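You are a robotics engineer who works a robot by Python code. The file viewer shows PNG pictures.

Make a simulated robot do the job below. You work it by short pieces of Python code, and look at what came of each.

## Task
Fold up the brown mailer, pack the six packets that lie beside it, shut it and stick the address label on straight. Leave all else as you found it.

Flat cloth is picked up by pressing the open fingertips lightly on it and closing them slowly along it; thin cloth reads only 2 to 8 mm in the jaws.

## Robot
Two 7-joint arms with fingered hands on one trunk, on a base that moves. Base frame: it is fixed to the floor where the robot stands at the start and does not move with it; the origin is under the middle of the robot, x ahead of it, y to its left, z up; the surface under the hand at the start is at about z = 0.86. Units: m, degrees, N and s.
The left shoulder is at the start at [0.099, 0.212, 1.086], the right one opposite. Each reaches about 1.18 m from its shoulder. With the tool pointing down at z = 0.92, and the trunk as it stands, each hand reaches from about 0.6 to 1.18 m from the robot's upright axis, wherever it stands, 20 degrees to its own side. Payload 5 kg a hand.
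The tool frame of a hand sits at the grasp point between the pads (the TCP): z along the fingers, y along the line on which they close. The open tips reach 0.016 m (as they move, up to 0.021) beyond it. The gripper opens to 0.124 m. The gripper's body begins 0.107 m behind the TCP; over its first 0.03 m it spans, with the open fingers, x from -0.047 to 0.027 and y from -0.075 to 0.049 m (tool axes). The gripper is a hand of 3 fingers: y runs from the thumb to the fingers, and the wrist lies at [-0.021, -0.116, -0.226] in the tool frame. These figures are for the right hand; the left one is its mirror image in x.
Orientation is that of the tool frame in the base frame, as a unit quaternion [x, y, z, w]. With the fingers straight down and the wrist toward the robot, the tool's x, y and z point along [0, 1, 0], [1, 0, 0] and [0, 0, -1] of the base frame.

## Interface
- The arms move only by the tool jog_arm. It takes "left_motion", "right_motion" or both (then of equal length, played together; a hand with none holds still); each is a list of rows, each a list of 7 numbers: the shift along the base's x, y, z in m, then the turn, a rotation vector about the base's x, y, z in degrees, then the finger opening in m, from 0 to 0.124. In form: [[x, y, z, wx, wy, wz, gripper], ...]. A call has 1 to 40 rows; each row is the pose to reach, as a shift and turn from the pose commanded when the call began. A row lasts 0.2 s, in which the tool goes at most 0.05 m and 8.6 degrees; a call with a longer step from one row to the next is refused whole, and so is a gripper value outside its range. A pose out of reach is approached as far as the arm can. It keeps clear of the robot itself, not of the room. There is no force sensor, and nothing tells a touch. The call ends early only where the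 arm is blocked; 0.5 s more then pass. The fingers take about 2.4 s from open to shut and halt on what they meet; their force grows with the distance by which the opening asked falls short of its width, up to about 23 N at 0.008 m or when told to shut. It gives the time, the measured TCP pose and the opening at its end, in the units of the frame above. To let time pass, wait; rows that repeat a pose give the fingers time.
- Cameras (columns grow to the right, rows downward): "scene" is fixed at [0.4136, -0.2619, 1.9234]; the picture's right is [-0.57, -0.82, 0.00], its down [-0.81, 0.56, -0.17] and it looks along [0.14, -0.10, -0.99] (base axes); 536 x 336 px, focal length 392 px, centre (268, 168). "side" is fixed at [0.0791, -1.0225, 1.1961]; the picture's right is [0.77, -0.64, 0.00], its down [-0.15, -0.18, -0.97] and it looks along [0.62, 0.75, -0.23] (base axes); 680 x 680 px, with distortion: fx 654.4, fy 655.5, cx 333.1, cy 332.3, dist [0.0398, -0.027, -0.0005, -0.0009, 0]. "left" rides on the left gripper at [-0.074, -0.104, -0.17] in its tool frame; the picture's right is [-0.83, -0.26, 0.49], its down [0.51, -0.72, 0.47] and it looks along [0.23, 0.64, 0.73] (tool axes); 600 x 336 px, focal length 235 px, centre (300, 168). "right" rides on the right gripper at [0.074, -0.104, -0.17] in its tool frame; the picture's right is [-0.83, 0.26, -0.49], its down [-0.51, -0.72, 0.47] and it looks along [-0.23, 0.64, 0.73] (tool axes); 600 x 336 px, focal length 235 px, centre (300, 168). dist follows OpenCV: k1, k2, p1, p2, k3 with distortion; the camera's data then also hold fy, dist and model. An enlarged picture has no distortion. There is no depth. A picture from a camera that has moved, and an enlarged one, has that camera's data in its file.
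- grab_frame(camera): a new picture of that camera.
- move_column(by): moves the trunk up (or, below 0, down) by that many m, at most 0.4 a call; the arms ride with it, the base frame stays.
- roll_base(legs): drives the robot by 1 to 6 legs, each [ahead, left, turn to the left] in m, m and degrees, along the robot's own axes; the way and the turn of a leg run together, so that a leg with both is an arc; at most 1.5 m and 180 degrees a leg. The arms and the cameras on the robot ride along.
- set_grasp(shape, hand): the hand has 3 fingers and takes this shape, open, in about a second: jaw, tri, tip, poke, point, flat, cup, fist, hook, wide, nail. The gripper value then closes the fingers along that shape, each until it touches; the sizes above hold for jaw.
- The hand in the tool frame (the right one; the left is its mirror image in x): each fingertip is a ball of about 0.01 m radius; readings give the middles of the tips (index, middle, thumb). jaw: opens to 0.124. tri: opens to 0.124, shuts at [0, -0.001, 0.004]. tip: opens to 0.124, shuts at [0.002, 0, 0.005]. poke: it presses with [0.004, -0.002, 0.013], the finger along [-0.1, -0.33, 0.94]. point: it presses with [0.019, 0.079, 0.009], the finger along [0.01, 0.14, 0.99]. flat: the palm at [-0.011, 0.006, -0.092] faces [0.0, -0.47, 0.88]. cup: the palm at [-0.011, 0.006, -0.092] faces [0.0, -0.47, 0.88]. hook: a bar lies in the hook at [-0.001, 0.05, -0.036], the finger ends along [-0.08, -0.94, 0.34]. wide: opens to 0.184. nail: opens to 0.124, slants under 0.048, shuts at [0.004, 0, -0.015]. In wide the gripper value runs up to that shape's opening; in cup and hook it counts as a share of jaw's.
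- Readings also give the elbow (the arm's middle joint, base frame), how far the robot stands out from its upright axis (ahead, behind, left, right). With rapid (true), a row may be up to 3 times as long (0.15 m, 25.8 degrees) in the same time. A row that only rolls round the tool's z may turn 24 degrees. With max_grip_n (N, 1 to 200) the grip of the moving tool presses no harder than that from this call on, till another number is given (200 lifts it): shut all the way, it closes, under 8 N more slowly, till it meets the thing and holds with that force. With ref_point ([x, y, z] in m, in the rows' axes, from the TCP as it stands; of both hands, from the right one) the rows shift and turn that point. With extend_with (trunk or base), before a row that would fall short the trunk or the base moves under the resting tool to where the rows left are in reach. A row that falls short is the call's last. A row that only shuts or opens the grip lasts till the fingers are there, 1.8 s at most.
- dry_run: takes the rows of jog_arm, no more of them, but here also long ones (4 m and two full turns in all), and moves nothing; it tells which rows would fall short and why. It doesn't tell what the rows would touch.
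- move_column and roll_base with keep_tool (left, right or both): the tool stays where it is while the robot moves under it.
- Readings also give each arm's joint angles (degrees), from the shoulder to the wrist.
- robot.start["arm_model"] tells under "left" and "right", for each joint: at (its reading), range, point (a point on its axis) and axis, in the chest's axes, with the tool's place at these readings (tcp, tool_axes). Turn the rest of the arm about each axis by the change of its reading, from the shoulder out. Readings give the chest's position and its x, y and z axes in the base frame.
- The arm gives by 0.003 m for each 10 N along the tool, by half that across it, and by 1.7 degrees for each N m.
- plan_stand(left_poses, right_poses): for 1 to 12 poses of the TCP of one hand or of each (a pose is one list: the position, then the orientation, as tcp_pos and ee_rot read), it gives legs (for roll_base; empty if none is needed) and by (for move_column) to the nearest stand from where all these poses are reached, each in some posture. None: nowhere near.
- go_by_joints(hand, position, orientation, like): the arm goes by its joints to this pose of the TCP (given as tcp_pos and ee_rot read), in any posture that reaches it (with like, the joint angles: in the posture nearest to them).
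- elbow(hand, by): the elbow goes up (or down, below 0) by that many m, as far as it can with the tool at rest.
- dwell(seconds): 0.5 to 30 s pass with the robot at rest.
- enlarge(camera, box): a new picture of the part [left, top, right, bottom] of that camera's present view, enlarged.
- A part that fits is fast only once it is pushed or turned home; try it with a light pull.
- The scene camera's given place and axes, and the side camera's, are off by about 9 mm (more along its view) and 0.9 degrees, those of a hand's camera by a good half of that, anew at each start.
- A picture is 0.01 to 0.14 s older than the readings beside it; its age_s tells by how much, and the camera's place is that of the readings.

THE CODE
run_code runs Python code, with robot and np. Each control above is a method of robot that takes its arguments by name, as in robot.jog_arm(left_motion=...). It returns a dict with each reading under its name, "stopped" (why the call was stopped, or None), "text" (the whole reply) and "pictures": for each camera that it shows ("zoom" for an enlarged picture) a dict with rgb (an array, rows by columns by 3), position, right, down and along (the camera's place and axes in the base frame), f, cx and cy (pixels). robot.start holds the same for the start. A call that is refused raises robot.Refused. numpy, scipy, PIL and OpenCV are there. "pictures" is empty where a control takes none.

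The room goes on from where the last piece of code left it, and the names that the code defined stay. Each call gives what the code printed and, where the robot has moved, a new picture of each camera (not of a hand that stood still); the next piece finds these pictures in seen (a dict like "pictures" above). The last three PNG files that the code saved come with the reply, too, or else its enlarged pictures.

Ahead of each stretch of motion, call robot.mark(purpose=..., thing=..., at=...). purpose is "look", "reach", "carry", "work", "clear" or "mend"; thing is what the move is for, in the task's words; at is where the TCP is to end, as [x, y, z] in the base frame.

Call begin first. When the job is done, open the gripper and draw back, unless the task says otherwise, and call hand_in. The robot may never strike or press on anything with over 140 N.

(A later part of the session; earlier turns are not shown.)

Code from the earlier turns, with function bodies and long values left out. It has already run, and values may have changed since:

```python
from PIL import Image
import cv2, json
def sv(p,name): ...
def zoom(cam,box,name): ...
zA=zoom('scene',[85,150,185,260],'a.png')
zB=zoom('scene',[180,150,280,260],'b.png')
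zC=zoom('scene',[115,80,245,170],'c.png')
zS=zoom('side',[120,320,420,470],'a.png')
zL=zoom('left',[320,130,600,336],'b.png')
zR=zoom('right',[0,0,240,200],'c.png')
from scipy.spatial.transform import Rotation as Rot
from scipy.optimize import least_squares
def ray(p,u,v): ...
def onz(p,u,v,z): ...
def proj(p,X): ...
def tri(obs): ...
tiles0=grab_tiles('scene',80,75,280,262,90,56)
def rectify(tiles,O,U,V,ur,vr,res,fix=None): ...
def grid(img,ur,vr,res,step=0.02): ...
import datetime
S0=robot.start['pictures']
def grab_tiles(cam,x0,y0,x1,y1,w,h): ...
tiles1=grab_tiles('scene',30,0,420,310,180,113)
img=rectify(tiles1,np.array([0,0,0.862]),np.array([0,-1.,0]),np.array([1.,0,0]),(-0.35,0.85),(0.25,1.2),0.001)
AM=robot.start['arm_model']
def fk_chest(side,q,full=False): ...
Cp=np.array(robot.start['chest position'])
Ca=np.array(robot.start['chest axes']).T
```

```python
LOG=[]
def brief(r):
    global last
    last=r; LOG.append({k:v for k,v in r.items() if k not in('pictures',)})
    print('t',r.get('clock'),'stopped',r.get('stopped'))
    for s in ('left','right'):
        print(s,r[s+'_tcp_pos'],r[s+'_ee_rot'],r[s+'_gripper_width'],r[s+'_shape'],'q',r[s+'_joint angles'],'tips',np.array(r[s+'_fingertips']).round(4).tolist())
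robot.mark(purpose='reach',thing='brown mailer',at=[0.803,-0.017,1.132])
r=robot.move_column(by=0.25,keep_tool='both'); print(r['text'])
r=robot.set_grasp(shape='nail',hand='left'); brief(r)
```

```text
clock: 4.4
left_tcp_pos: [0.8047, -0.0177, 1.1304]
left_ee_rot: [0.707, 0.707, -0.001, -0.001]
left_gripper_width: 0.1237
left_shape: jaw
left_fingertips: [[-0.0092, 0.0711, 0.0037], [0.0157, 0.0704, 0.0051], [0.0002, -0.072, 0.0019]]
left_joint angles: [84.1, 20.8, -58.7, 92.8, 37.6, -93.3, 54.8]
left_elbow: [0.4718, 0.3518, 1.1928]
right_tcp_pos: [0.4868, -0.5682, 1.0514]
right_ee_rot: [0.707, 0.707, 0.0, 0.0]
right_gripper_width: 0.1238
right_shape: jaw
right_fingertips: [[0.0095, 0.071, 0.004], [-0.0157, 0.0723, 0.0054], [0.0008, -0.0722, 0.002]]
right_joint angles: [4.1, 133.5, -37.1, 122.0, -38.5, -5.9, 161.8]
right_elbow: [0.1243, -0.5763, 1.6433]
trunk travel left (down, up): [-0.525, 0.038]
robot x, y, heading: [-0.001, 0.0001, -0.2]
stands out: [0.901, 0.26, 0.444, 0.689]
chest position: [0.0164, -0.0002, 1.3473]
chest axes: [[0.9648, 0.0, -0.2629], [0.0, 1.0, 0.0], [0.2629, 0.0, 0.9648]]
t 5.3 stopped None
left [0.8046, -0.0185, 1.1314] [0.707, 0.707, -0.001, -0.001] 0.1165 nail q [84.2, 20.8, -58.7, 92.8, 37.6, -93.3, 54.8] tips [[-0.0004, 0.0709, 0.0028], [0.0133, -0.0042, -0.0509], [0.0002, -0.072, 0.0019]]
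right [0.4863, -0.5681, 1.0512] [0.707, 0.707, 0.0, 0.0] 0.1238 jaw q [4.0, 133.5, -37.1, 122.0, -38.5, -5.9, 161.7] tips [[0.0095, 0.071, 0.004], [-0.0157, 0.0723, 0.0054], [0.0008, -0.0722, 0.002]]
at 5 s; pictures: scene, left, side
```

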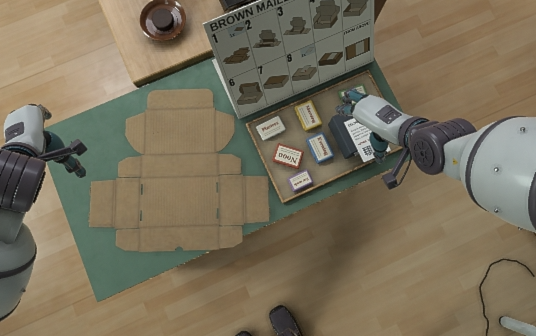

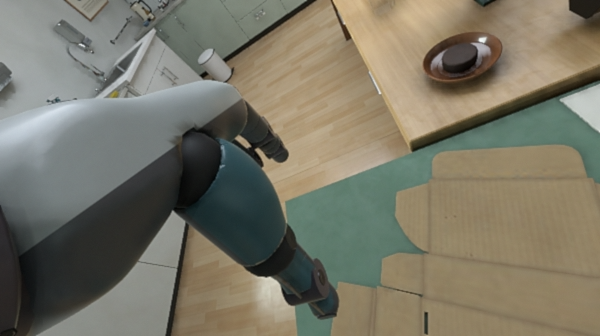

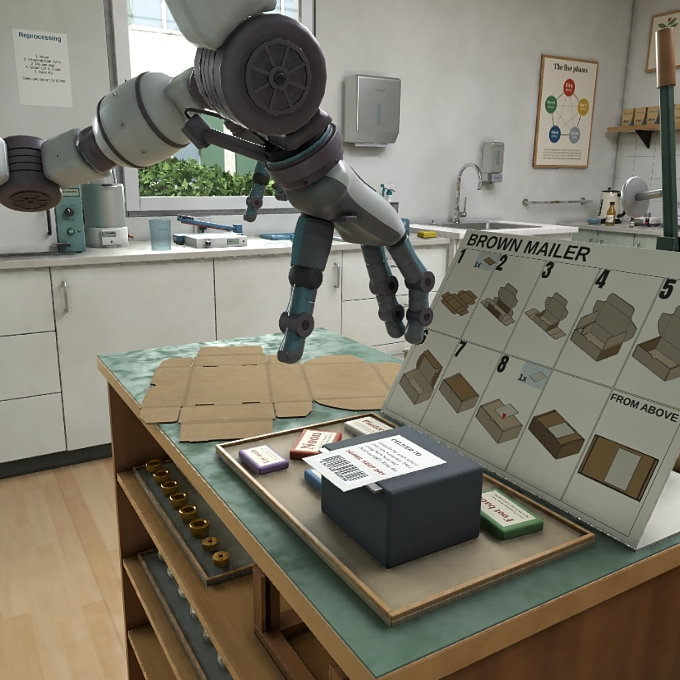

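```python
from scipy.interpolate import PchipInterpolator
from scipy.spatial.transform import Slerp
K=np.array([0,0,1.])
def mean_pos(side,rs): return np.mean([r[side+'_tcp_pos'] for r in rs],0)
CMD={'left':[np.array([0.8046,-0.0180,1.1310]),Rot.from_quat([0.7071,0.7071,0,0]),0.124],
     'right':[np.array([0.4865,-0.5681,1.0513]),Rot.from_quat([0.7071,0.7071,0,0]),0.124]}
class Frame:
    def __init__(s,o,ang):   # o: origin on the table top, ang: heading of v in degrees
        s.o=np.array(o,float); s.ang=ang; a=np.radians(ang)
        s.V=np.array([np.cos(a),np.sin(a),0]); s.U=np.array([np.sin(a),-np.cos(a),0]); s.M=np.array([s.U,s.V,K]).T
    def P(s,u,v=None,z=None):   # mm in the box frame -> base
        x=np.array(u,float) if v is None else np.array([u,v,z],float)
        return s.o+(x/1000.)@s.M.T
    def inv(s,X): return ((np.array(X)-s.o)@s.M)*1000
    def R(s,yaw,pitch=0,roll=0):
        # yaw: tool y turned left from +v; pitch>0: fingers (z) swing toward tool y; roll>0: z swings toward tool x
        base=Rot.from_matrix(np.array([-s.U,s.V,-K]).T)
        return Rot.from_rotvec(K*np.radians(yaw))*base*Rot.from_rotvec([0,np.radians(roll),0])*Rot.from_rotvec([-np.radians(pitch),0,0])
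B=Frame([0.6215,-0.1160,0.8590],-32.8)
def path(side,wps,start=None,ts=None):
    st=start or CMD[side]; W=[tuple(st)]+[tuple(w) for w in wps]
    Pn=np.array([w[0] for w in W]); Rs=Rot.from_quat([w[1].as_quat() for w in W]); G=np.array([w[2] for w in W],float)
    if ts is None:
        d=[max(np.linalg.norm(Pn[i+1]-Pn[i])/0.04,np.degrees((Rs[i+1]*Rs[i].inv()).magnitude())/7,abs(G[i+1]-G[i])/0.012,1e-3) for i in range(len(W)-1)]
        t=np.r_[0,np.cumsum(d)]
    else: t=np.r_[0,ts].astype(float)
    t=t/t[-1]; M=B.M
    fp=PchipInterpolator(t,Pn@M); sl=Slerp(t,Rs)
    return lambda s:(fp(min(max(s,0),1))@M.T,sl(min(max(s,0),1)),float(np.interp(s,t,G)))
def ease(n,e=0.25):
    x=np.linspace(0,1,401); v=np.minimum(1,np.minimum(x,1-x)/e+0.25) if e>0 else np.ones_like(x)
    c=np.r_[0,np.cumsum((v[1:]+v[:-1])/2)]; return np.interp(np.arange(1,n+1)/n,x,c/c[-1])
def rows_of(side,poses,st=None):
    p0,R0,_=st or CMD[side]
    return [[*map(float,p-p0),*map(float,np.degrees((R*R0.inv()).as_rotvec())),float(g)] for p,R,g in poses]
def steps(side,poses):
    Q=[tuple(CMD[side])]+list(poses)
    return (max(np.linalg.norm(Q[i+1][0]-Q[i][0]) for i in range(len(poses))),max(np.degrees((Q[i+1][1]*Q[i][1].inv()).magnitude()) for i in range(len(poses))))
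def plan(left=None,right=None,vmax=0.042,wmax=7.8,n=None,e=0.25):
    fs={k:f for k,f in (('left',left),('right',right)) if f is not None}
    N=n or 2
    while True:
        out={k:[f(s) for s in ease(N,e)] for k,f in fs.items()}
        if all(steps(k,v)[0]<=vmax and steps(k,v)[1]<=wmax for k,v in out.items()): return out
        N+=1
def dry(pl):
    N=len(next(iter(pl.values()))); idx=np.unique(np.linspace(0,N-1,min(N,40)).round().astype(int))
    r=robot.dry_run(**{k+'_motion':rows_of(k,[v[i] for i in idx]) for k,v in pl.items()}); print(N,'rows:',r['text']); return r
def go(pl,**kw):
    N=len(next(iter(pl.values())))
    for a in range(0,N,40):
        r=robot.jog_arm(**{k+'_motion':rows_of(k,v[a:a+40]) for k,v in pl.items()},**kw)
        for k,v in pl.items(): CMD[k]=list(v[a:a+40][-1])
        if r['stopped']: print('STOPPED',r['text']); break
    rep(r); return r
def tips(r,side):
    return np.array(r[side+'_tcp_pos'])+Rot.from_quat(r[side+'_ee_rot']).apply(np.array(r[side+'_fingertips']))
def rep(r):
    global last
    last=r; LOG.append({k:v for k,v in r.items() if k!='pictures'})
    print('t',r['clock'],'stopped',r['stopped'])
    for s in ('left','right'):
        dp=(np.array(r[s+'_tcp_pos'])-CMD[s][0])@B.M*1000; dr=np.degrees((Rot.from_quat(r[s+'_ee_rot'])*CMD[s][1].inv()).as_rotvec())@B.M
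        print(' ',s,'tcp',B.inv(r[s+'_tcp_pos']).round(1),'err',dp.round(1),dr.round(1),'g',r[s+'_gripper_width'],'q',r[s+'_joint angles'])
        print('     tips(box)',B.inv(tips(r,s)).round(1).tolist(),'tool',(np.array(r[s+'_fingertips'])*1000).round(1).tolist())
def mark(purpose,thing,at): robot.mark(purpose=purpose,thing=thing,at=[round(float(x),4) for x in at])
pl=plan(left=path('left',[(B.P(-65,-111,40),B.R(0),0.04)]),
        right=path('right',[(B.P(200,-20,150),B.R(60),0.07),(B.P(50,10,45),B.R(75),0.04)]))
dry(pl)
```

```text
15 rows: every row is in reach
left fingertips at the last pose, as now bent (base frame): [[0.623, -0.039, 0.896], [0.567, 0.012, 0.956], [0.503, 0.038, 0.897]]
right fingertips at the last pose, as now bent (base frame): [[0.649, -0.109, 0.9], [0.667, -0.127, 0.899], [0.55, -0.212, 0.902]]
at 7 s; pictures: scene, side
```

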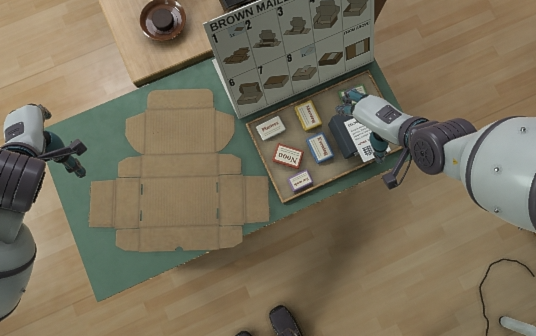

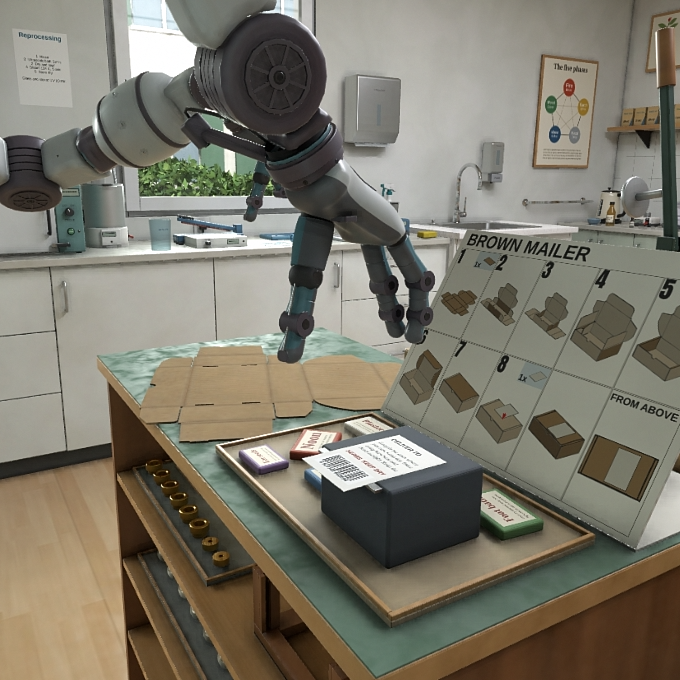

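```python
VIEWS=[]
def addview(cam,box,w,h,tag):
    t=grab_tiles(cam,*box,w,h); VIEWS.append(dict(cam=cam,tiles=t,tag=tag)); return t
VIEWS.append(dict(cam='scene',tiles=tiles0,tag='s0'))
addview('side',(130,335,420,450),114,114,'side0')
addview('left',(330,135,600,336),150,84,'L0')
addview('right',(0,0,225,190),150,84,'R0')
tray_scene=grab_tiles('scene',240,65,410,210,90,56)
tray_right=grab_tiles('right',50,100,340,336,150,84)
tray_side=grab_tiles('side',210,400,600,630,170,170)
# outline of the blank in mm (right half, counter-clockwise), as segments
half=[((15,-131),(103,-131)),((110,-128.4),(142,-126.2)),((146,-125),(167,-113.6)),((169,-110),(169,-76)),
      ((182,-64),(239,-61.4)),((241.5,-19),(241.5,19)),((239,61.4),(182,64)),((169,76),(169,110)),((167,113.6),(146,125)),
      ((152.5,192),(152.5,233)),((150,236.9),(103,253.9)),((93.5,266),(93.5,294)),((68,319),(2,319))]
SEG=[]
for i,(a,b) in enumerate(half):
    SEG.append((i,np.array(a,float),np.array(b,float))); SEG.append((i,np.array([-b[0],b[1]],float),np.array([-a[0],a[1]],float)))
CAL={c:np.zeros(6) for c in ('scene','side','left','right')}
def fixc(p,cam,d=None):
    d=CAL[cam] if d is None else d
    A=np.array([p['right'],p['down'],p['along']],float).T
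    u_,_,vt=np.linalg.svd(A); A=u_@vt
    q=dict(p); q['position']=np.array(p['position'])+A@d[:3]; A2=A@Rot.from_rotvec(d[3:]).as_matrix()
    q['right'],q['down'],q['along']=A2.T; return q
for v in VIEWS:
    im=rectify(v['tiles'],B.P(0,0,3),B.U,B.V,(-0.27,0.27),(-0.16,0.34),0.001); v['im']=im
Image.fromarray(np.vstack([np.hstack([grid(VIEWS[i]['im'],(-0.27,0.27),(-0.16,0.34),0.001,0.05) for i in j]) for j in ((0,1),(2,3))])).save('a.png')
```

```text
at 12 s; pictures: a.png
```

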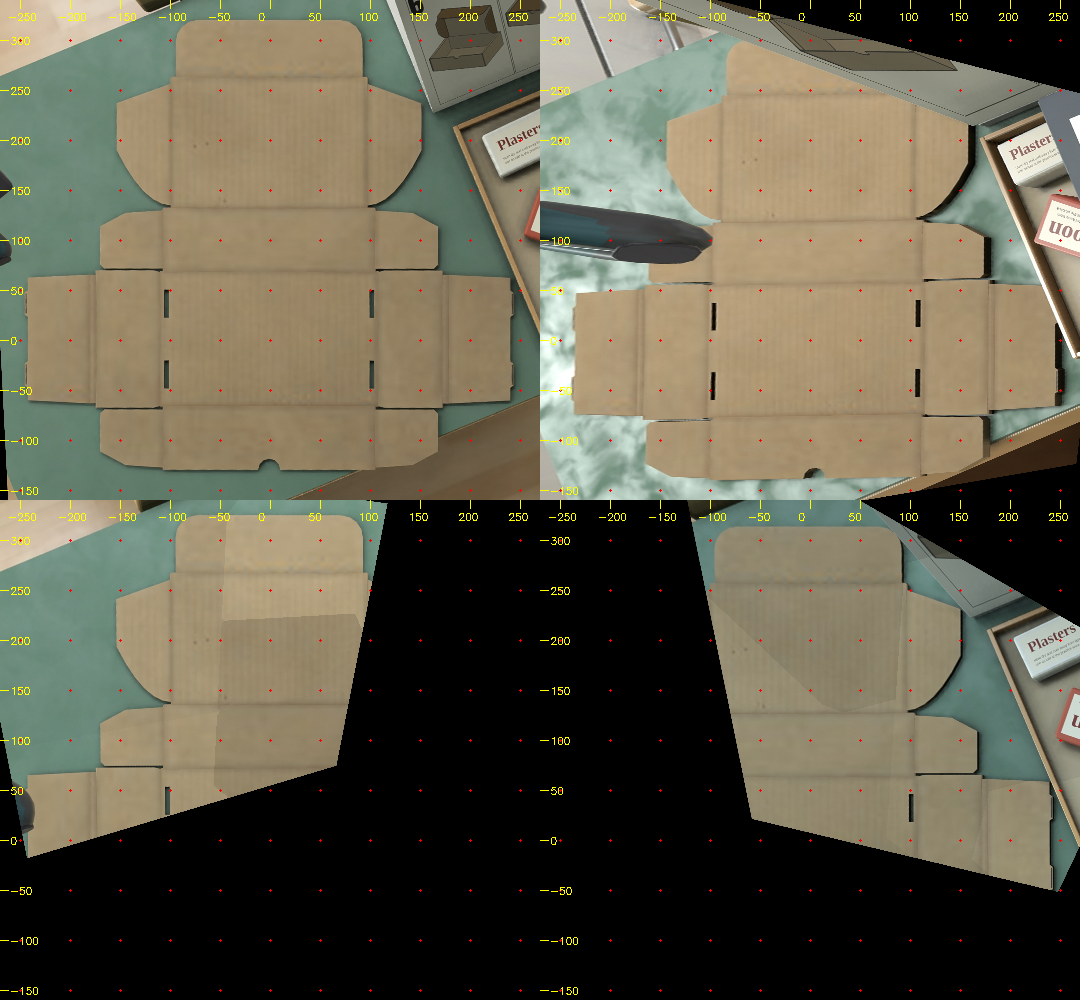

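```python
last=r
def around(cam,X,half=57):
    p=robot.grab_frame(camera=cam)['pictures'][cam]; u,v=proj(fixc(p,cam),X)[0]; H,W=p['rgb'].shape[:2]
    hh=half*H/W; x0=int(min(max(u-half,0),W-2*half)); y0=int(min(max(v-hh,0),H-2*hh))
    return robot.enlarge(camera=cam,box=[x0,y0,x0+int(2*half),y0+int(round(2*hh))])['pictures']['zoom']
def draw_balls(p,cam,Xs,rad=0.01,img=None):
    q=fixc(p,cam); img=np.ascontiguousarray(np.asarray(p['rgb']).astype(np.uint8)) if img is None else img
    img=img.copy()
    for X in Xs:
        d=X-q['position']; d/=np.linalg.norm(d); a=np.cross(d,K); a/=np.linalg.norm(a); b=np.cross(d,a)
        c=proj(q,[X+rad*(np.cos(t)*a+np.sin(t)*b) for t in np.linspace(0,2*np.pi,24)])
        for x in c:
            if np.all(np.abs(x)<5000): cv2.circle(img,tuple(int(round(k-0.5)) for k in x),1,(255,0,0),-1)
    return img
def mont(ims,cols,name):
    h=max(i.shape[0] for i in ims); w=max(i.shape[1] for i in ims); rows=int(np.ceil(len(ims)/cols))
    o=np.zeros((h*rows,w*cols,3),np.uint8)
    for k,i in enumerate(ims): o[(k//cols)*h:(k//cols)*h+i.shape[0],(k%cols)*w:(k%cols)*w+i.shape[1]]=i
    Image.fromarray(o).save(name)
TR=tips(last,'right'); TL=tips(last,'left')
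A={}
A['side_Rt']=around('side',TR[2]); A['side_Rf']=around('side',TR[1]); A['side_Lt']=around('side',TL[2])
A['scene_Lt']=around('scene',TL[2],45); A['scene_R']=around('scene',TR.mean(0),60)
A['left_t']=around('left',TL[2],60); A['left_i']=around('left',TL[0],60); A['right_t']=around('right',TR[2],60); A['right_i']=around('right',TR[0],60)
mont([draw_balls(A[k],'side',np.r_[TR,TL]) for k in ('side_Rt','side_Rf','side_Lt')],3,'a.png')
mont([draw_balls(A[k],k.split('_')[0],np.r_[TR,TL]) for k in ('scene_Lt','scene_R','left_t','left_i','right_t','right_i')],2,'b.png')
for k,X in (('side_Rt',TR),('side_Rf',TR),('side_Lt',TL),('scene_Lt',TL),('scene_R',TR),('left_t',TL),('left_i',TL),('right_t',TR),('right_i',TR)): print(k,proj(A[k],X).round(0).tolist())
```

```text
side_Rt [[977.0, 212.0], [1089.0, 244.0], [344.0, 343.0]]
side_Rf [[232.0, 313.0], [344.0, 345.0], [-402.0, 445.0]]
side_Lt [[715.0, 331.0], [497.0, 161.0], [340.0, 343.0]]
scene_Lt [[74.0, -159.0], [58.0, -2.0], [274.0, 171.0]]
scene_R [[197.0, 109.0], [233.0, 81.0], [377.0, 321.0]]
left_t [[97.0, -537.0], [-75.0, -311.0], [304.0, 182.0]]
left_i [[302.0, 173.0], [130.0, 399.0], [509.0, 892.0]]
right_t [[479.0, -556.0], [569.0, -498.0], [301.0, 185.0]]
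right_i [[304.0, 169.0], [394.0, 226.0], [126.0, 910.0]]
at 15 s; pictures: b.png
```

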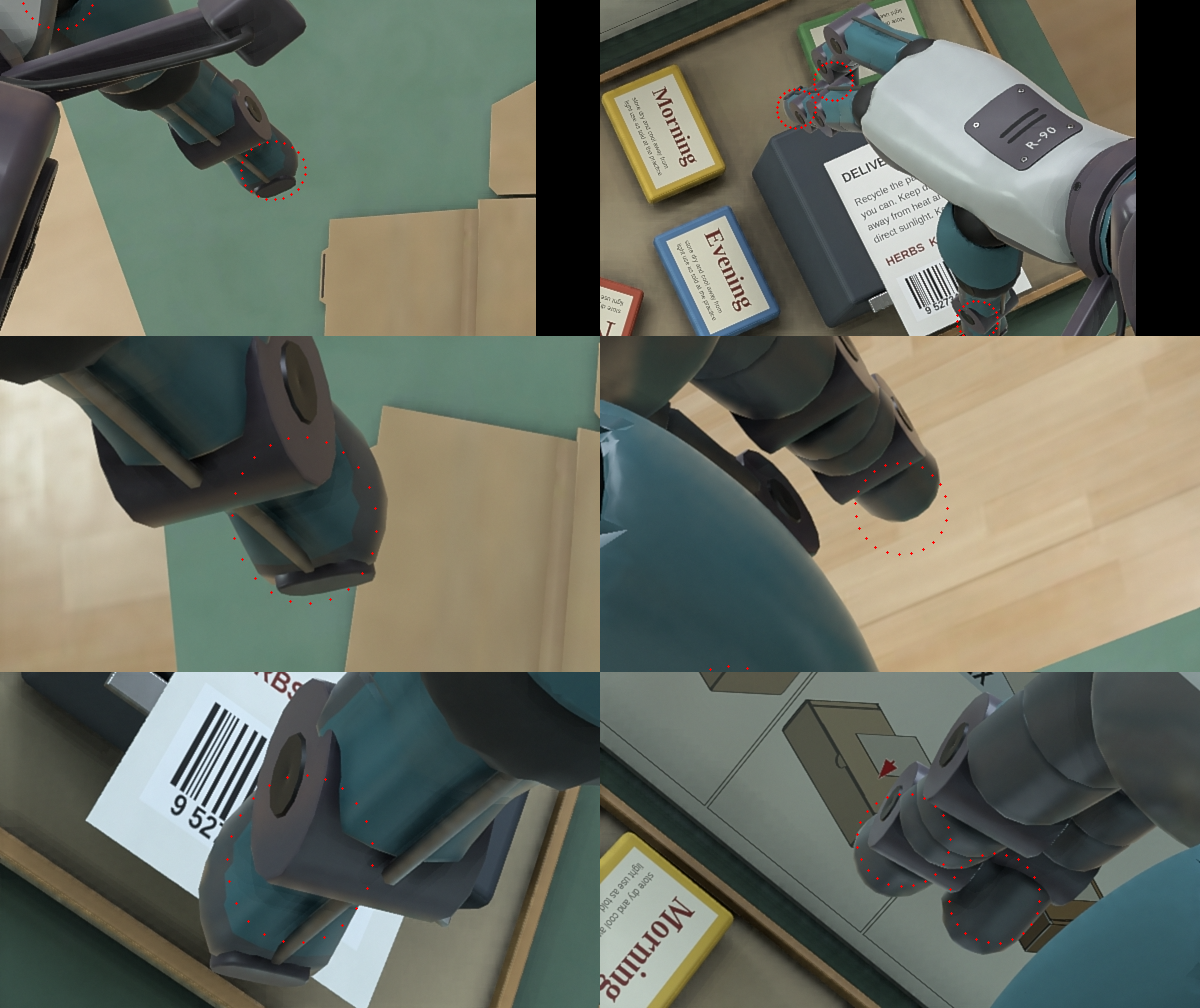

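View /workdir/runs/start0/a.png

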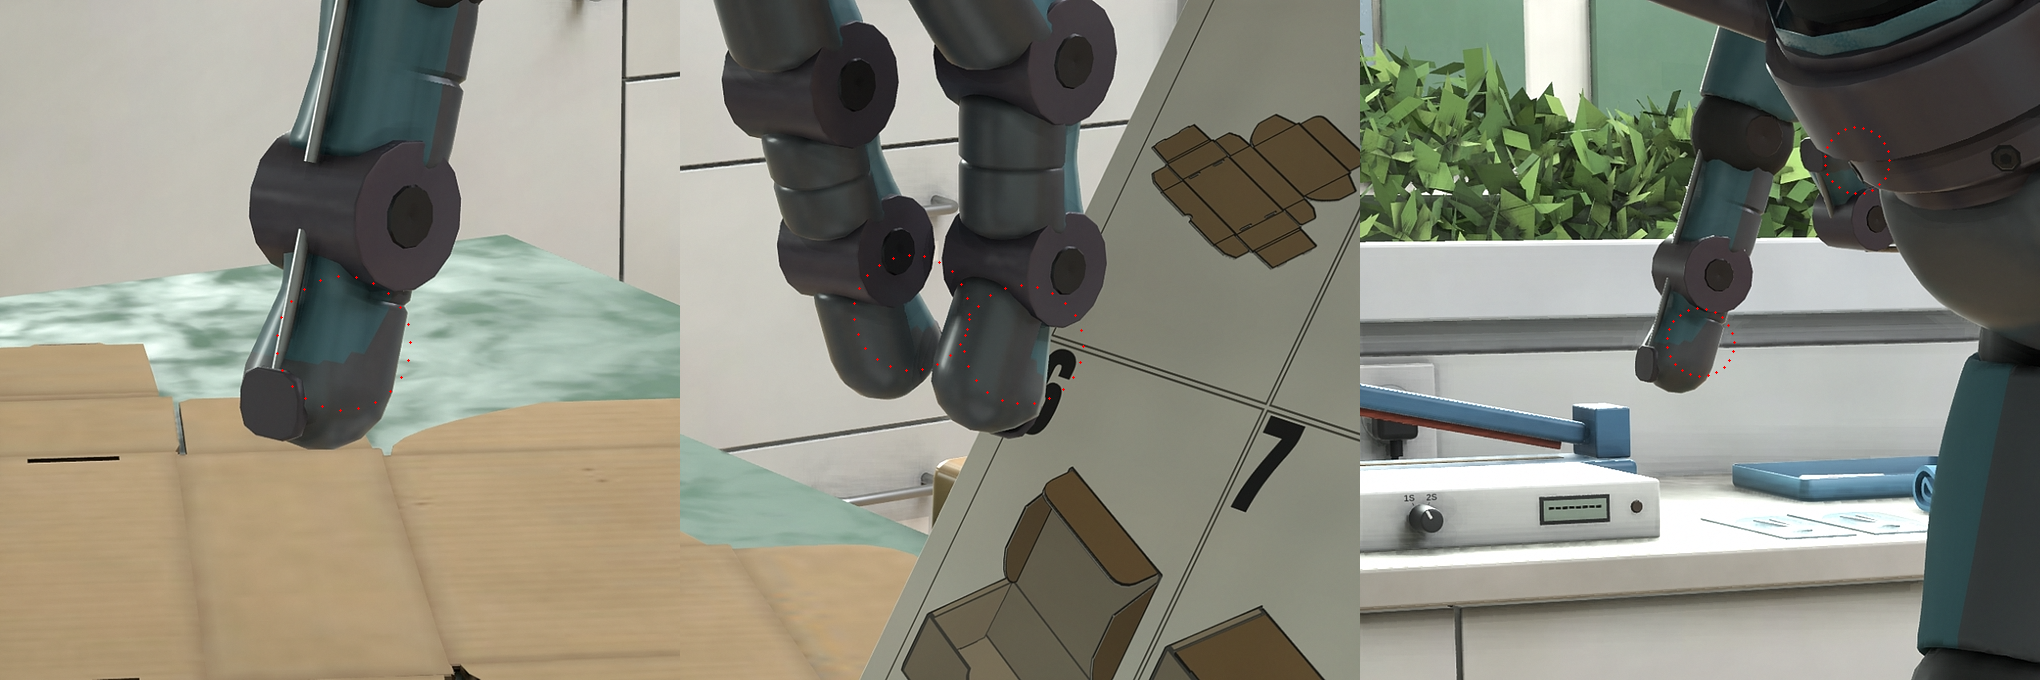

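```python
ANCH=[('side',A['side_Rt'],TR[2],(328,383),0.7),('side',A['side_Rf'],TR[1],(308,376),0.7),('side',A['side_Rf'],TR[0],(198,345),0.7),
      ('side',A['side_Lt'],TL[2],(323,360),0.8),('scene',A['scene_Lt'],TL[2],(267,168),1.0),
      ('left',A['left_i'],TL[0],(297,143),0.8),('left',A['left_t'],TL[2],(308,168),1.5),
      ('right',A['right_i'],TR[0],(295,182),0.8),('right',A['right_i'],TR[1],(388,237),0.8),('right',A['right_t'],TR[2],(272,222),1.5)]
mark('reach','brown mailer',B.P(-65,-111,40))
r=go(pl)
```

```text
t 18.9 stopped None
  left tcp [ -65.  -109.1   42. ] err [-0.   1.9  2. ] [-0.2 -0.3  0.3] g 0.0397 q [60.9, 39.6, -68.6, 121.7, 32.7, -70.6, 42.9]
     tips(box) [[-61.7, -79.1, 57.1], [-78.4, -112.9, 98.5], [-62.0, -139.4, 59.4]] tool [[-3.6, 30.0, -15.2], [13.1, -3.9, -56.6], [-3.0, -30.3, -17.3]]
  right tcp [49.  11.  46.2] err [-1.   1.   1.2] [-0.1  0.1 -0.1] g 0.041 q [-48.5, 143.3, 23.0, 116.9, 6.9, -15.1, 102.9]
     tips(box) [[17.9, 10.7, 40.7], [24.4, 33.1, 41.5], [79.1, 3.0, 43.4]] tool [[8.4, 30.0, 5.6], [-14.9, 29.5, 4.7], [-0.1, -31.1, 2.8]]
at 19 s; pictures: scene, right, left, side
```

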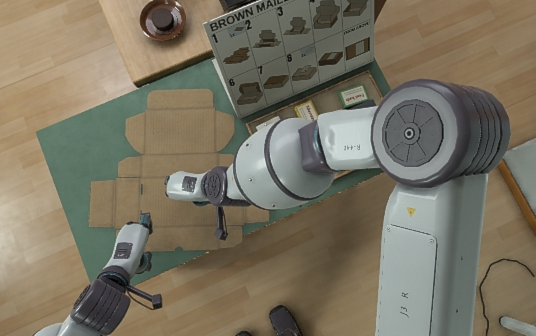

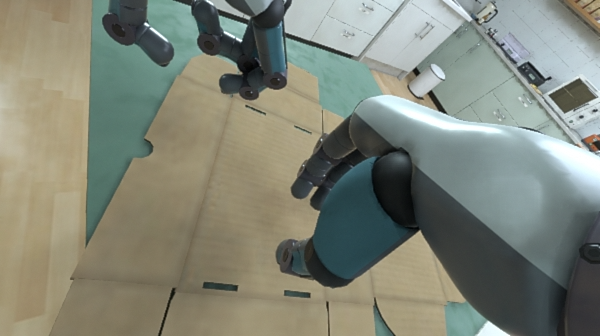

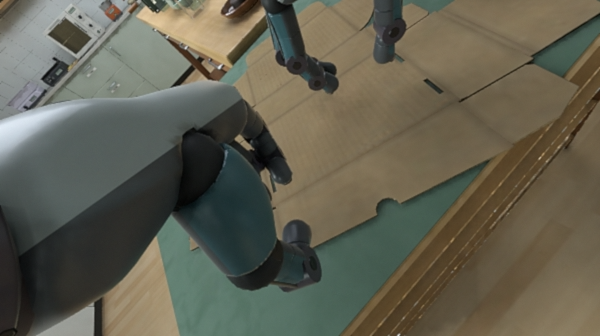

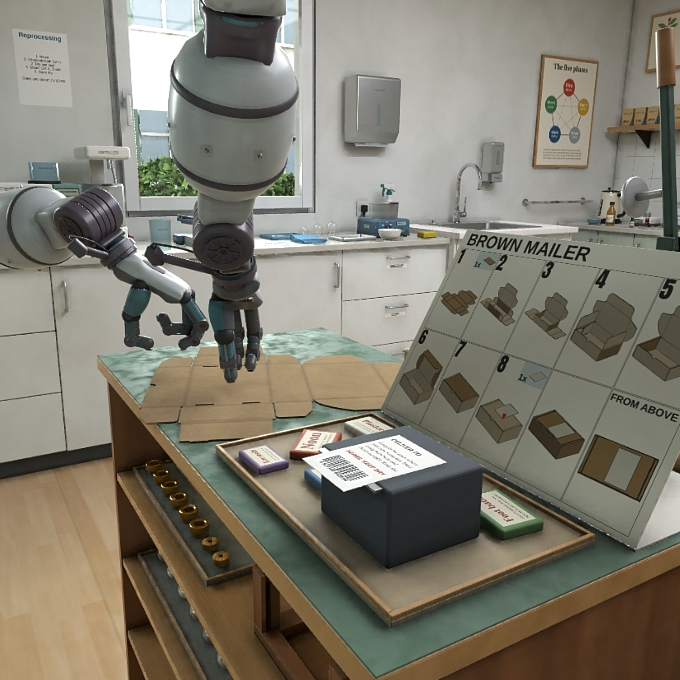

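```python
TR=tips(last,'right'); TL=tips(last,'left')
A={}
A['side_L']=around('side',(TL[0]+TL[2])/2); A['side_R']=around('side',TR.mean(0))
A['right_Lt']=around('right',TL[2],50); A['right_Li']=around('right',TL[0],50); A['left_R']=around('left',TR.mean(0),70); A['left_t']=around('left',TL[2],60)
A['right_t']=around('right',TR[2],60); A['right_i']=around('right',TR[0],60)
addview('left',(280,0,600,260),150,84,'L1'); addview('right',(70,50,350,336),150,84,'R1')
mont([draw_balls(A[k],'side',np.r_[TR,TL]) for k in ('side_L','side_R')],2,'a.png')
mont([draw_balls(A[k],k.split('_')[0],np.r_[TR,TL]) for k in ('right_Lt','right_Li','left_R','left_t','right_t','right_i')],2,'b.png')
for k,X in (('side_L',TL),('side_R',TR),('right_Lt',TL),('right_Li',TL),('left_R',TR),('left_t',TL),('right_t',TR),('right_i',TR)): print(k,proj(A[k],X).round(0).tolist())
```

```text
side_L [[446.0, 343.0], [325.0, 194.0], [232.0, 342.0]]
side_R [[324.0, 327.0], [407.0, 328.0], [290.0, 383.0]]
right_Lt [[711.0, 371.0], [578.0, -37.0], [304.0, 172.0]]
right_Li [[303.0, 173.0], [170.0, -235.0], [-104.0, -26.0]]
left_R [[236.0, 236.0], [227.0, 178.0], [458.0, 99.0]]
left_t [[228.0, -127.0], [24.0, -16.0], [302.0, 171.0]]
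right_t [[344.0, -137.0], [442.0, -79.0], [300.0, 172.0]]
right_i [[304.0, 173.0], [402.0, 231.0], [260.0, 482.0]]
at 19 s; pictures: a.png, b.png
```

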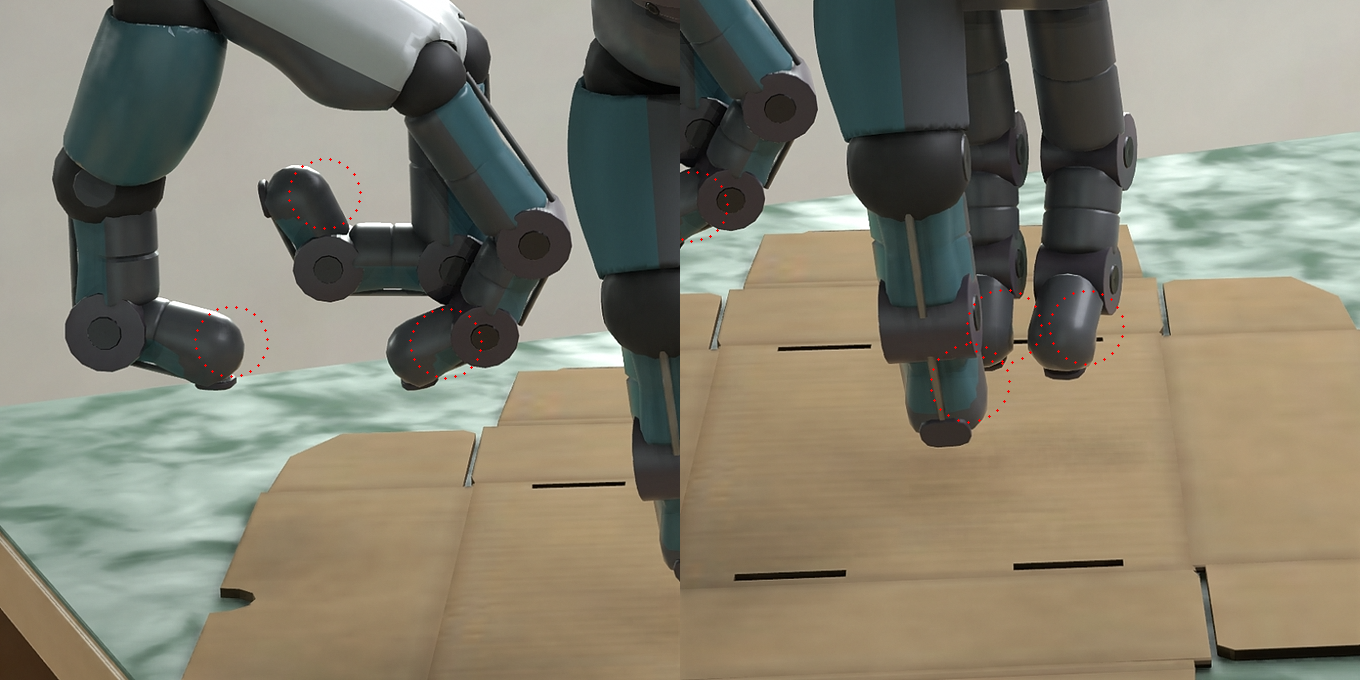

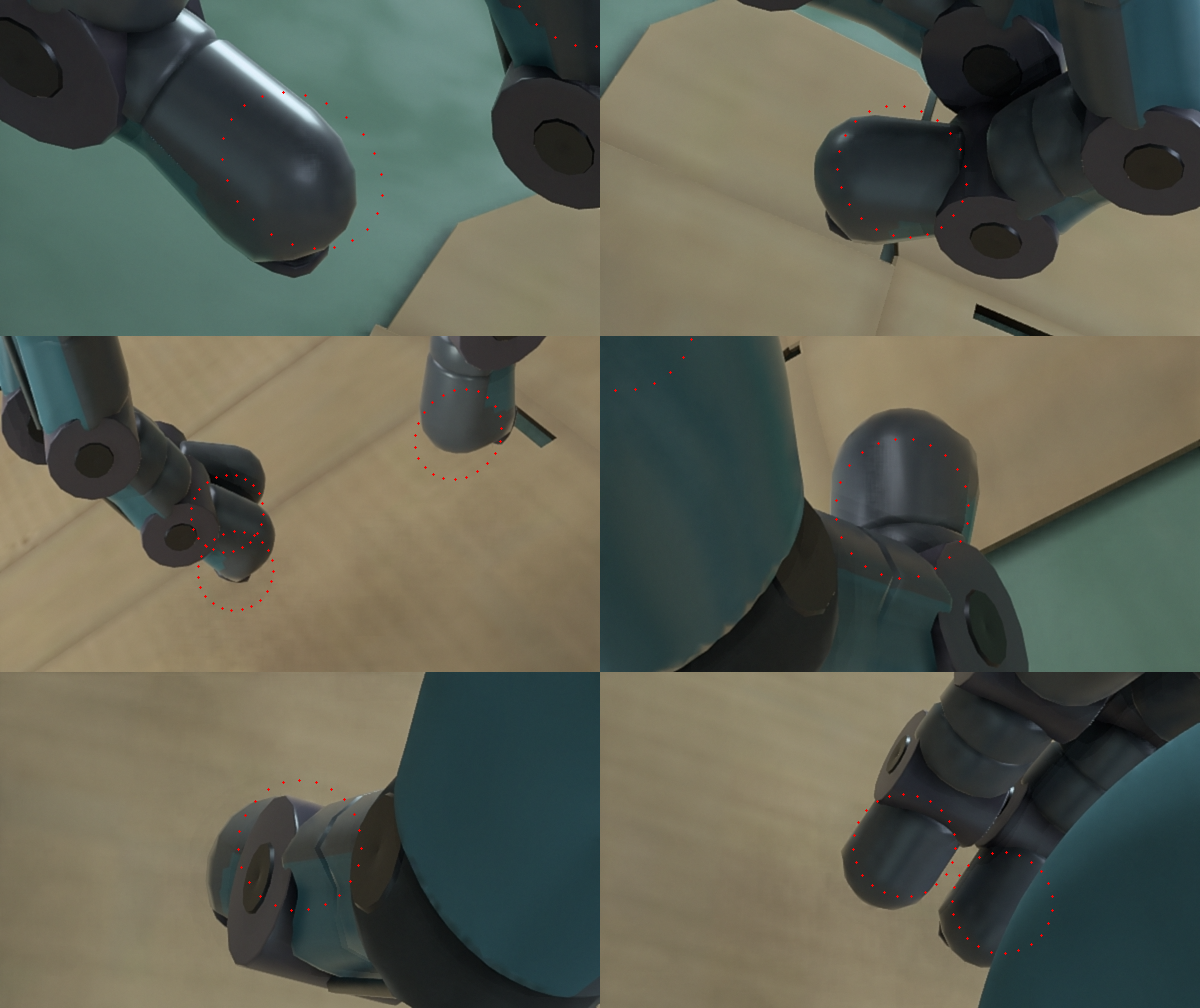

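```python
ANCH+=[('side',A['side_L'],TL[2],(211,345),1),('side',A['side_L'],TL[0],(420,349),1),('side',A['side_L'],TL[1],(298,198),1),
 ('side',A['side_R'],TR[1],(383,333),1),('side',A['side_R'],TR[2],(267,390),1),
 ('right',A['right_Lt'],TL[2],(279,185),1.2),('right',A['right_Li'],TL[0],(277,179),1.2),
 ('left',A['left_R'],TR[0],(238,202),1.2),('left',A['left_R'],TR[1],(230,142),1.2),('left',A['left_R'],TR[2],(463,75),1.2),
 ('left',A['left_t'],TL[2],(306,145),0.8),('right',A['right_t'],TR[2],(273,192),1.2),('right',A['right_i'],TR[0],(294,186),0.8),('right',A['right_i'],TR[1],(390,246),0.8)]
PTS=[('side',zS,(103,49,3),(317,356)),('side',zS,(103,21.5,3),(275,358)),('side',zS,(-103,49,3),(310,271)),('side',zS,(241.5,-61.3,3),(133,443)),
     ('scene',zB,(103,49,3),(229.5,98)),('scene',zB,(103,-49,3),(230,210)),('scene',zA,(-103,49,3),(289.5,105)),('scene',zA,(-103,-49,3),(287,217)),('scene',zC,(-152.5,236,3),(66,146)),
     ('right',zR,(103,49,3),(109,134)),('right',zR,(241.5,61.3,3),(196,259)),('left',zL,(-103,49,3),(317,296)),('left',zL,(-152.5,236,3),(268,101))]
CAMS=['scene','side','left','right']
def sample(tiles,cam,X):
    X=np.array(X); sh=X.shape[:-1]; X=X.reshape(-1,3); out=np.full((len(X),3),np.nan); best=np.zeros(len(X)); ti=np.full(len(X),-1)
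    for i,p in enumerate(tiles):
        q=fixc(p,cam); uv=proj(q,X); H,W=p['rgb'].shape[:2]
        m=np.minimum(np.minimum(uv[:,0],W-uv[:,0]),np.minimum(uv[:,1],H-uv[:,1]))-1; m[(X-q['position'])@q['along']<=0]=-1
        k=m>best
        if k.any():
            from scipy.ndimage import map_coordinates
            im=np.asarray(p['rgb'],float)
            out[k]=np.stack([map_coordinates(im[...,c],[uv[k,1]-0.5,uv[k,0]-0.5],order=1) for c in range(3)],1); best[k]=m[k]; ti[k]=i
    return out.reshape(sh+(3,)),ti.reshape(sh)
def find_edges(F,rng):
    E=[]; ds=np.arange(-rng-3,rng+3.01,0.2)
    for vi,v in enumerate(VIEWS):
        campos=F.inv(fixc(v['tiles'][0],v['cam'])['position']); L=[]
        for si,(i,a,b) in enumerate(SEG):
            d=(b-a)/np.linalg.norm(b-a); n=np.array([d[1],-d[0]])
            for t in np.linspace(0.05,0.95,max(2,int(np.linalg.norm(b-a)/12))):
                c=a+(b-a)*t; z=0 if n@(campos[:2]-c)>0 else TH
                L.append((si,z,F.P(np.c_[c[None]+ds[:,None]*n[None],np.full(len(ds),z)])))
        col,ti=sample(v['tiles'],v['cam'],np.array([l[2] for l in L]))
        for (si,z,X),c,t in zip(L,col,ti):
            if np.isnan(c).any(): continue
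            g=(c[:,1]-c[:,0])/(c[:,1]+c[:,0]+10); gi,go_=np.median(g[:8]),np.median(g[-8:])
            if not(-0.13<gi<-0.02 and go_>0.04 and c[:8].mean()>60 and c[-8:,2].mean()<c[-8:,1].mean()): continue
            k=np.where(g<(gi+go_)/2)[0][-1]
            if k>=len(ds)-8 or k<8: continue
            p=v['tiles'][t[k]]; E.append((vi,p,si,z>0,proj(fixc(p,v['cam']),(X[k]+X[k+1])/2)[0]))
    return E
TH=2.8; XB=np.r_[B.o,B.ang,1.0,TH,np.zeros(len(half))]
def bundle(E,usepts):
    global B,TH,XB
    def res(x):
        cal={c:x[6*i:6*i+6] for i,c in enumerate(CAMS)}; xb=x[24:]; F=Frame(xb[:3],xb[3]); sc=xb[4]; out=[]
        for c in CAMS:
            s=np.array([.006,.006,.012,.009,.009,.009])*(1 if c in('scene','side') else 0.6); out+=list(cal[c]/s)
        out+=[(sc-1)/0.02,(xb[5]-2.8)/0.5]+list(xb[6:]/0.5)
        for c,p,X,uv,s in ANCH:
            q=fixc(p,c,cal[c]); out+=list((proj(q,X)[0]-uv)*((X-q['position'])@q['along'])/p['f']*1000/s)
        if usepts:
            for c,p,X,uv in PTS:
                q=fixc(p,c,cal[c]); X=F.P(np.array(X)*sc); out+=list((proj(q,X)[0]-uv)*((X-q['position'])@q['along'])/p['f']*1000/1.0)
        qs={}
        for vi,p,si,top,uv in E:
            c=VIEWS[vi]['cam']
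            if vi not in qs:
                q=fixc(p,c,cal[c]); qs[vi]=(F.inv(q['position']),np.array([q['right'],q['down'],q['along']])@F.M)
            o,Am=qs[vi]; d=np.array([(uv[0]-p['cx'])/p['f'],(uv[1]-p['cy'])/p['f'],1])@Am
            Y=o+d*((xb[5] if top else 0)-o[2])/d[2]; i,a,b=SEG[si]; t=(b-a)/np.linalg.norm(b-a); n=np.array([t[1],-t[0]])
            out.append(((Y[:2]-a*sc)@n-xb[6+i])/(2.0 if c=='side' else 1.2))
        return np.array(out)
    s=least_squares(res,np.r_[np.concatenate([CAL[c] for c in CAMS]),XB],loss='soft_l1',x_scale='jac')
    for i,c in enumerate(CAMS): CAL[c]=s.x[6*i:6*i+6]; print(c,(CAL[c][:3]*1000).round(1),np.degrees(CAL[c][3:]).round(2))
    XB=s.x[24:]; B=Frame(XB[:3],XB[3]); TH=XB[5]; print(XB[:6],XB[6:].round(2))
    sd=np.sqrt(np.diag(np.linalg.inv(s.jac.T@s.jac))); print('sd',sd[24:30])
    n0=24+2+len(half); print('anch',s.fun[n0:n0+2*len(ANCH)].round(1))
    if E:
        e=s.fun[-len(E):]; vi=np.array([x[0] for x in E]); print([(VIEWS[k]['tag'],int((vi==k).sum()),round(float(np.median(np.abs(e[vi==k]))),2)) for k in np.unique(vi)])
bundle([],True)
E=find_edges(B,5); bundle(E,False)
E=find_edges(B,2); bundle(E,False)
for v in VIEWS:
    v['im']=rectify(v['tiles'],B.P(0,0,TH),B.U,B.V,(-0.27,0.27),(-0.16,0.34),0.001,fix=lambda p:fixc(p,v['cam']))
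mont([grid(v['im'],(-0.27,0.27),(-0.16,0.34),0.001,0.05) for v in VIEWS],3,'a.png')
```

```text
scene [ 3.5 -3.1  5.7] [-0.29 -0.26 -0.12]
side [ -2.6  -6.3 -12.8] [-0.11  0.59 -0.56]
left [-1.1  4.6  5.2] [-0.34  0.3   0.09]
right [ 3.1 -2.7  3. ] [-0.06 -0.19 -0.25]
[  0.6215  -0.1141   0.8588 -32.5981   0.9961   2.8   ] [ 0. -0.  0.  0.  0.  0. -0. -0.  0.  0. -0. -0.  0.]
sd [0.0011 0.0013 0.001  0.193  0.0036 0.5   ]
anch [-0.7 -2.2  0.2  0.8  0.3  0.2 -1.  -0.8  0.5 -0.7  0.4  0.3  0.2 -0.7 -0.2 -0.7 -0.5  0.3  0.4 -0.6 -0.5 -0.   0.7 -0.2  1.5  0.3 -1.   0.9 -0.7  0.3  0.1
 -1.   1.1  0.1 -0.3  0.6 -0.5  1.2  0.3 -2.3 -0.4 -0.3  1.3  0.3 -0.5  0.3  0.4 -0.1]
scene [ 1.  -4.1  4.3] [-0.26 -0.08 -0.64]
side [ -1.7  -7.7 -11.5] [-0.22  0.52 -0.44]
left [-0.3  3.   1.5] [-0.84 -0.01 -0.09]
right [ 2.3 -1.8  2.3] [ 0.12  0.12 -0.53]
[  0.6199  -0.1151   0.8593 -32.1669   0.997    2.0155] [-0.06  0.04 -0.01  0.16  0.24 -0.07  0.26  0.03  0.14 -0.05 -0.17 -0.15 -0.01]
sd [0.0006 0.0006 0.0006 0.1005 0.0017 0.6284]
anch [-1.1 -1.6  0.1  0.7  0.2  0.1 -1.3 -1.8  0.4 -2.8  1.5 -0.3 -0.2 -2.2 -0.9 -0.6 -1.4  0.4  0.1 -1.  -0.4 -0.1  0.9 -0.4  1.5  0.2 -0.7  0.6 -0.5  0.2  0.4
 -1.5  1.2 -0.1  0.2  0.9  0.1  1.4  0.3 -1.7 -0.4 -1.7  0.8 -0.1 -1.2  0.1 -0.5 -0.3]
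[('s0', 75, 0.07), ('side0', 48, 0.11), ('L0', 29, 0.1), ('R0', 32, 0.19), ('L1', 20, 0.14), ('R1', 19, 0.15)]
scene [ 0.7 -3.6  3.4] [-0.23 -0.03 -0.66]
side [ -1.7  -7.8 -12. ] [-0.23  0.52 -0.44]
left [-0.4  2.8  1.3] [-0.87  0.03 -0.12]
right [ 2.1 -2.   2. ] [ 0.13  0.19 -0.58]
[  0.6196  -0.1155   0.8597 -32.1513   0.9976   1.5305] [-0.05  0.06  0.02  0.06  0.28 -0.13  0.3   0.02  0.16 -0.06 -0.16 -0.11  0.03]
sd [0.0005 0.0006 0.0009 0.1002 0.0018 0.8482]
anch [-1.1 -1.7 -0.   0.6  0.1  0.  -1.3 -1.8  0.3 -3.   1.5 -0.3 -0.3 -2.2 -1.1 -0.4 -1.6  0.6  0.1 -1.1 -0.3 -0.2  0.9 -0.5  1.6  0.1 -0.7  0.5 -0.4  0.1  0.5
 -1.4  1.3  0.   0.2  1.   0.1  1.5  0.3 -1.5 -0.4 -1.6  0.7 -0.1 -1.3  0.2 -0.6 -0.1]
[('s0', 77, 0.07), ('side0', 45, 0.14), ('L0', 29, 0.09), ('R0', 31, 0.12), ('L1', 23, 0.21), ('R1', 23, 0.18)]
at 19 s; pictures: a.png
```

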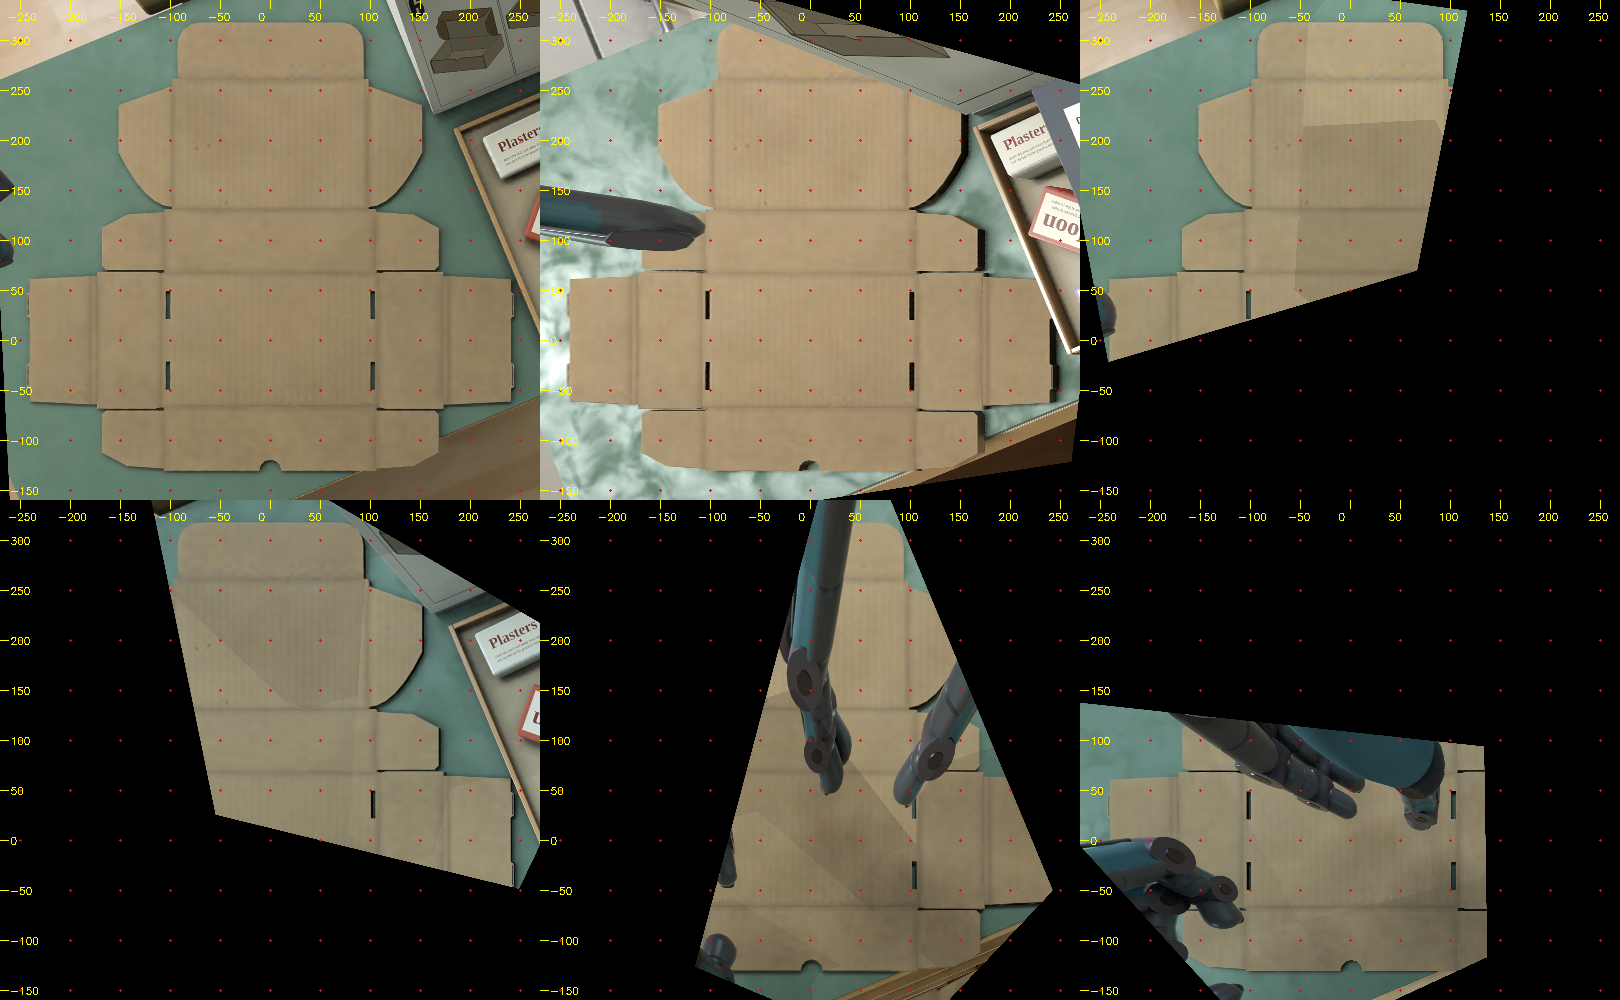

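```python
TH=3.0; ZT=0.8583; B=Frame([XB[0],XB[1],ZT],XB[3]); B0=B
tl=grab_tiles('scene',20,100,200,320,134,84)
T=Frame([0.525,0.202,ZT],-10)
fs=lambda c:(lambda p:fixc(p,c))
im1=rectify(tl,T.o,T.U,T.V,(-0.1,0.5),(-0.1,0.6),0.001,fix=fs('scene'))
im2=rectify(tiles1,T.o,T.U,T.V,(-0.1,1.05),(-0.1,0.6),0.001,fix=fs('scene'))
Image.fromarray(np.hstack([grid(im1,(-0.1,0.5),(-0.1,0.6),0.001,0.05),grid(im2,(-0.1,1.05),(-0.1,0.6),0.001,0.05)])).save('a.png')
def green_edge(tiles,cam,F,p0,d,rng=15):
    ds=np.arange(-rng,rng,0.2); X=F.P(np.c_[np.array(p0)[None]+ds[:,None]*np.array(d)[None],np.zeros(len(ds))]); c,_=sample(tiles,cam,X)
    g=(c[:,1]-c[:,0])/(c[:,1]+c[:,0]+10); k=np.where(g<0.03)[0]; return round(ds[k[-1]],1) if len(k) else None
print('left',[(v,green_edge(tl,'scene',T,(0,v),(1,0))) for v in (100,200,300,400,480)])
print('front',[(u,green_edge(tiles1,'scene',T,(u,0),(0,1))) for u in (30,100,200,500,600,700)])
print('blank in T',T.inv(B.o))
```

```text
left [(100, np.float64(2.2)), (200, np.float64(1.6)), (300, np.float64(1.2)), (400, np.float64(0.6)), (480, np.float64(-0.0))]
front [(30, np.float64(-7.4)), (100, np.float64(-7.2)), (200, np.float64(-6.4)), (500, np.float64(14.8)), (600, np.float64(-4.0)), (700, np.float64(-3.2))]
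blank in T [296.2445 148.3014   0.    ]
at 19 s; pictures: a.png
```

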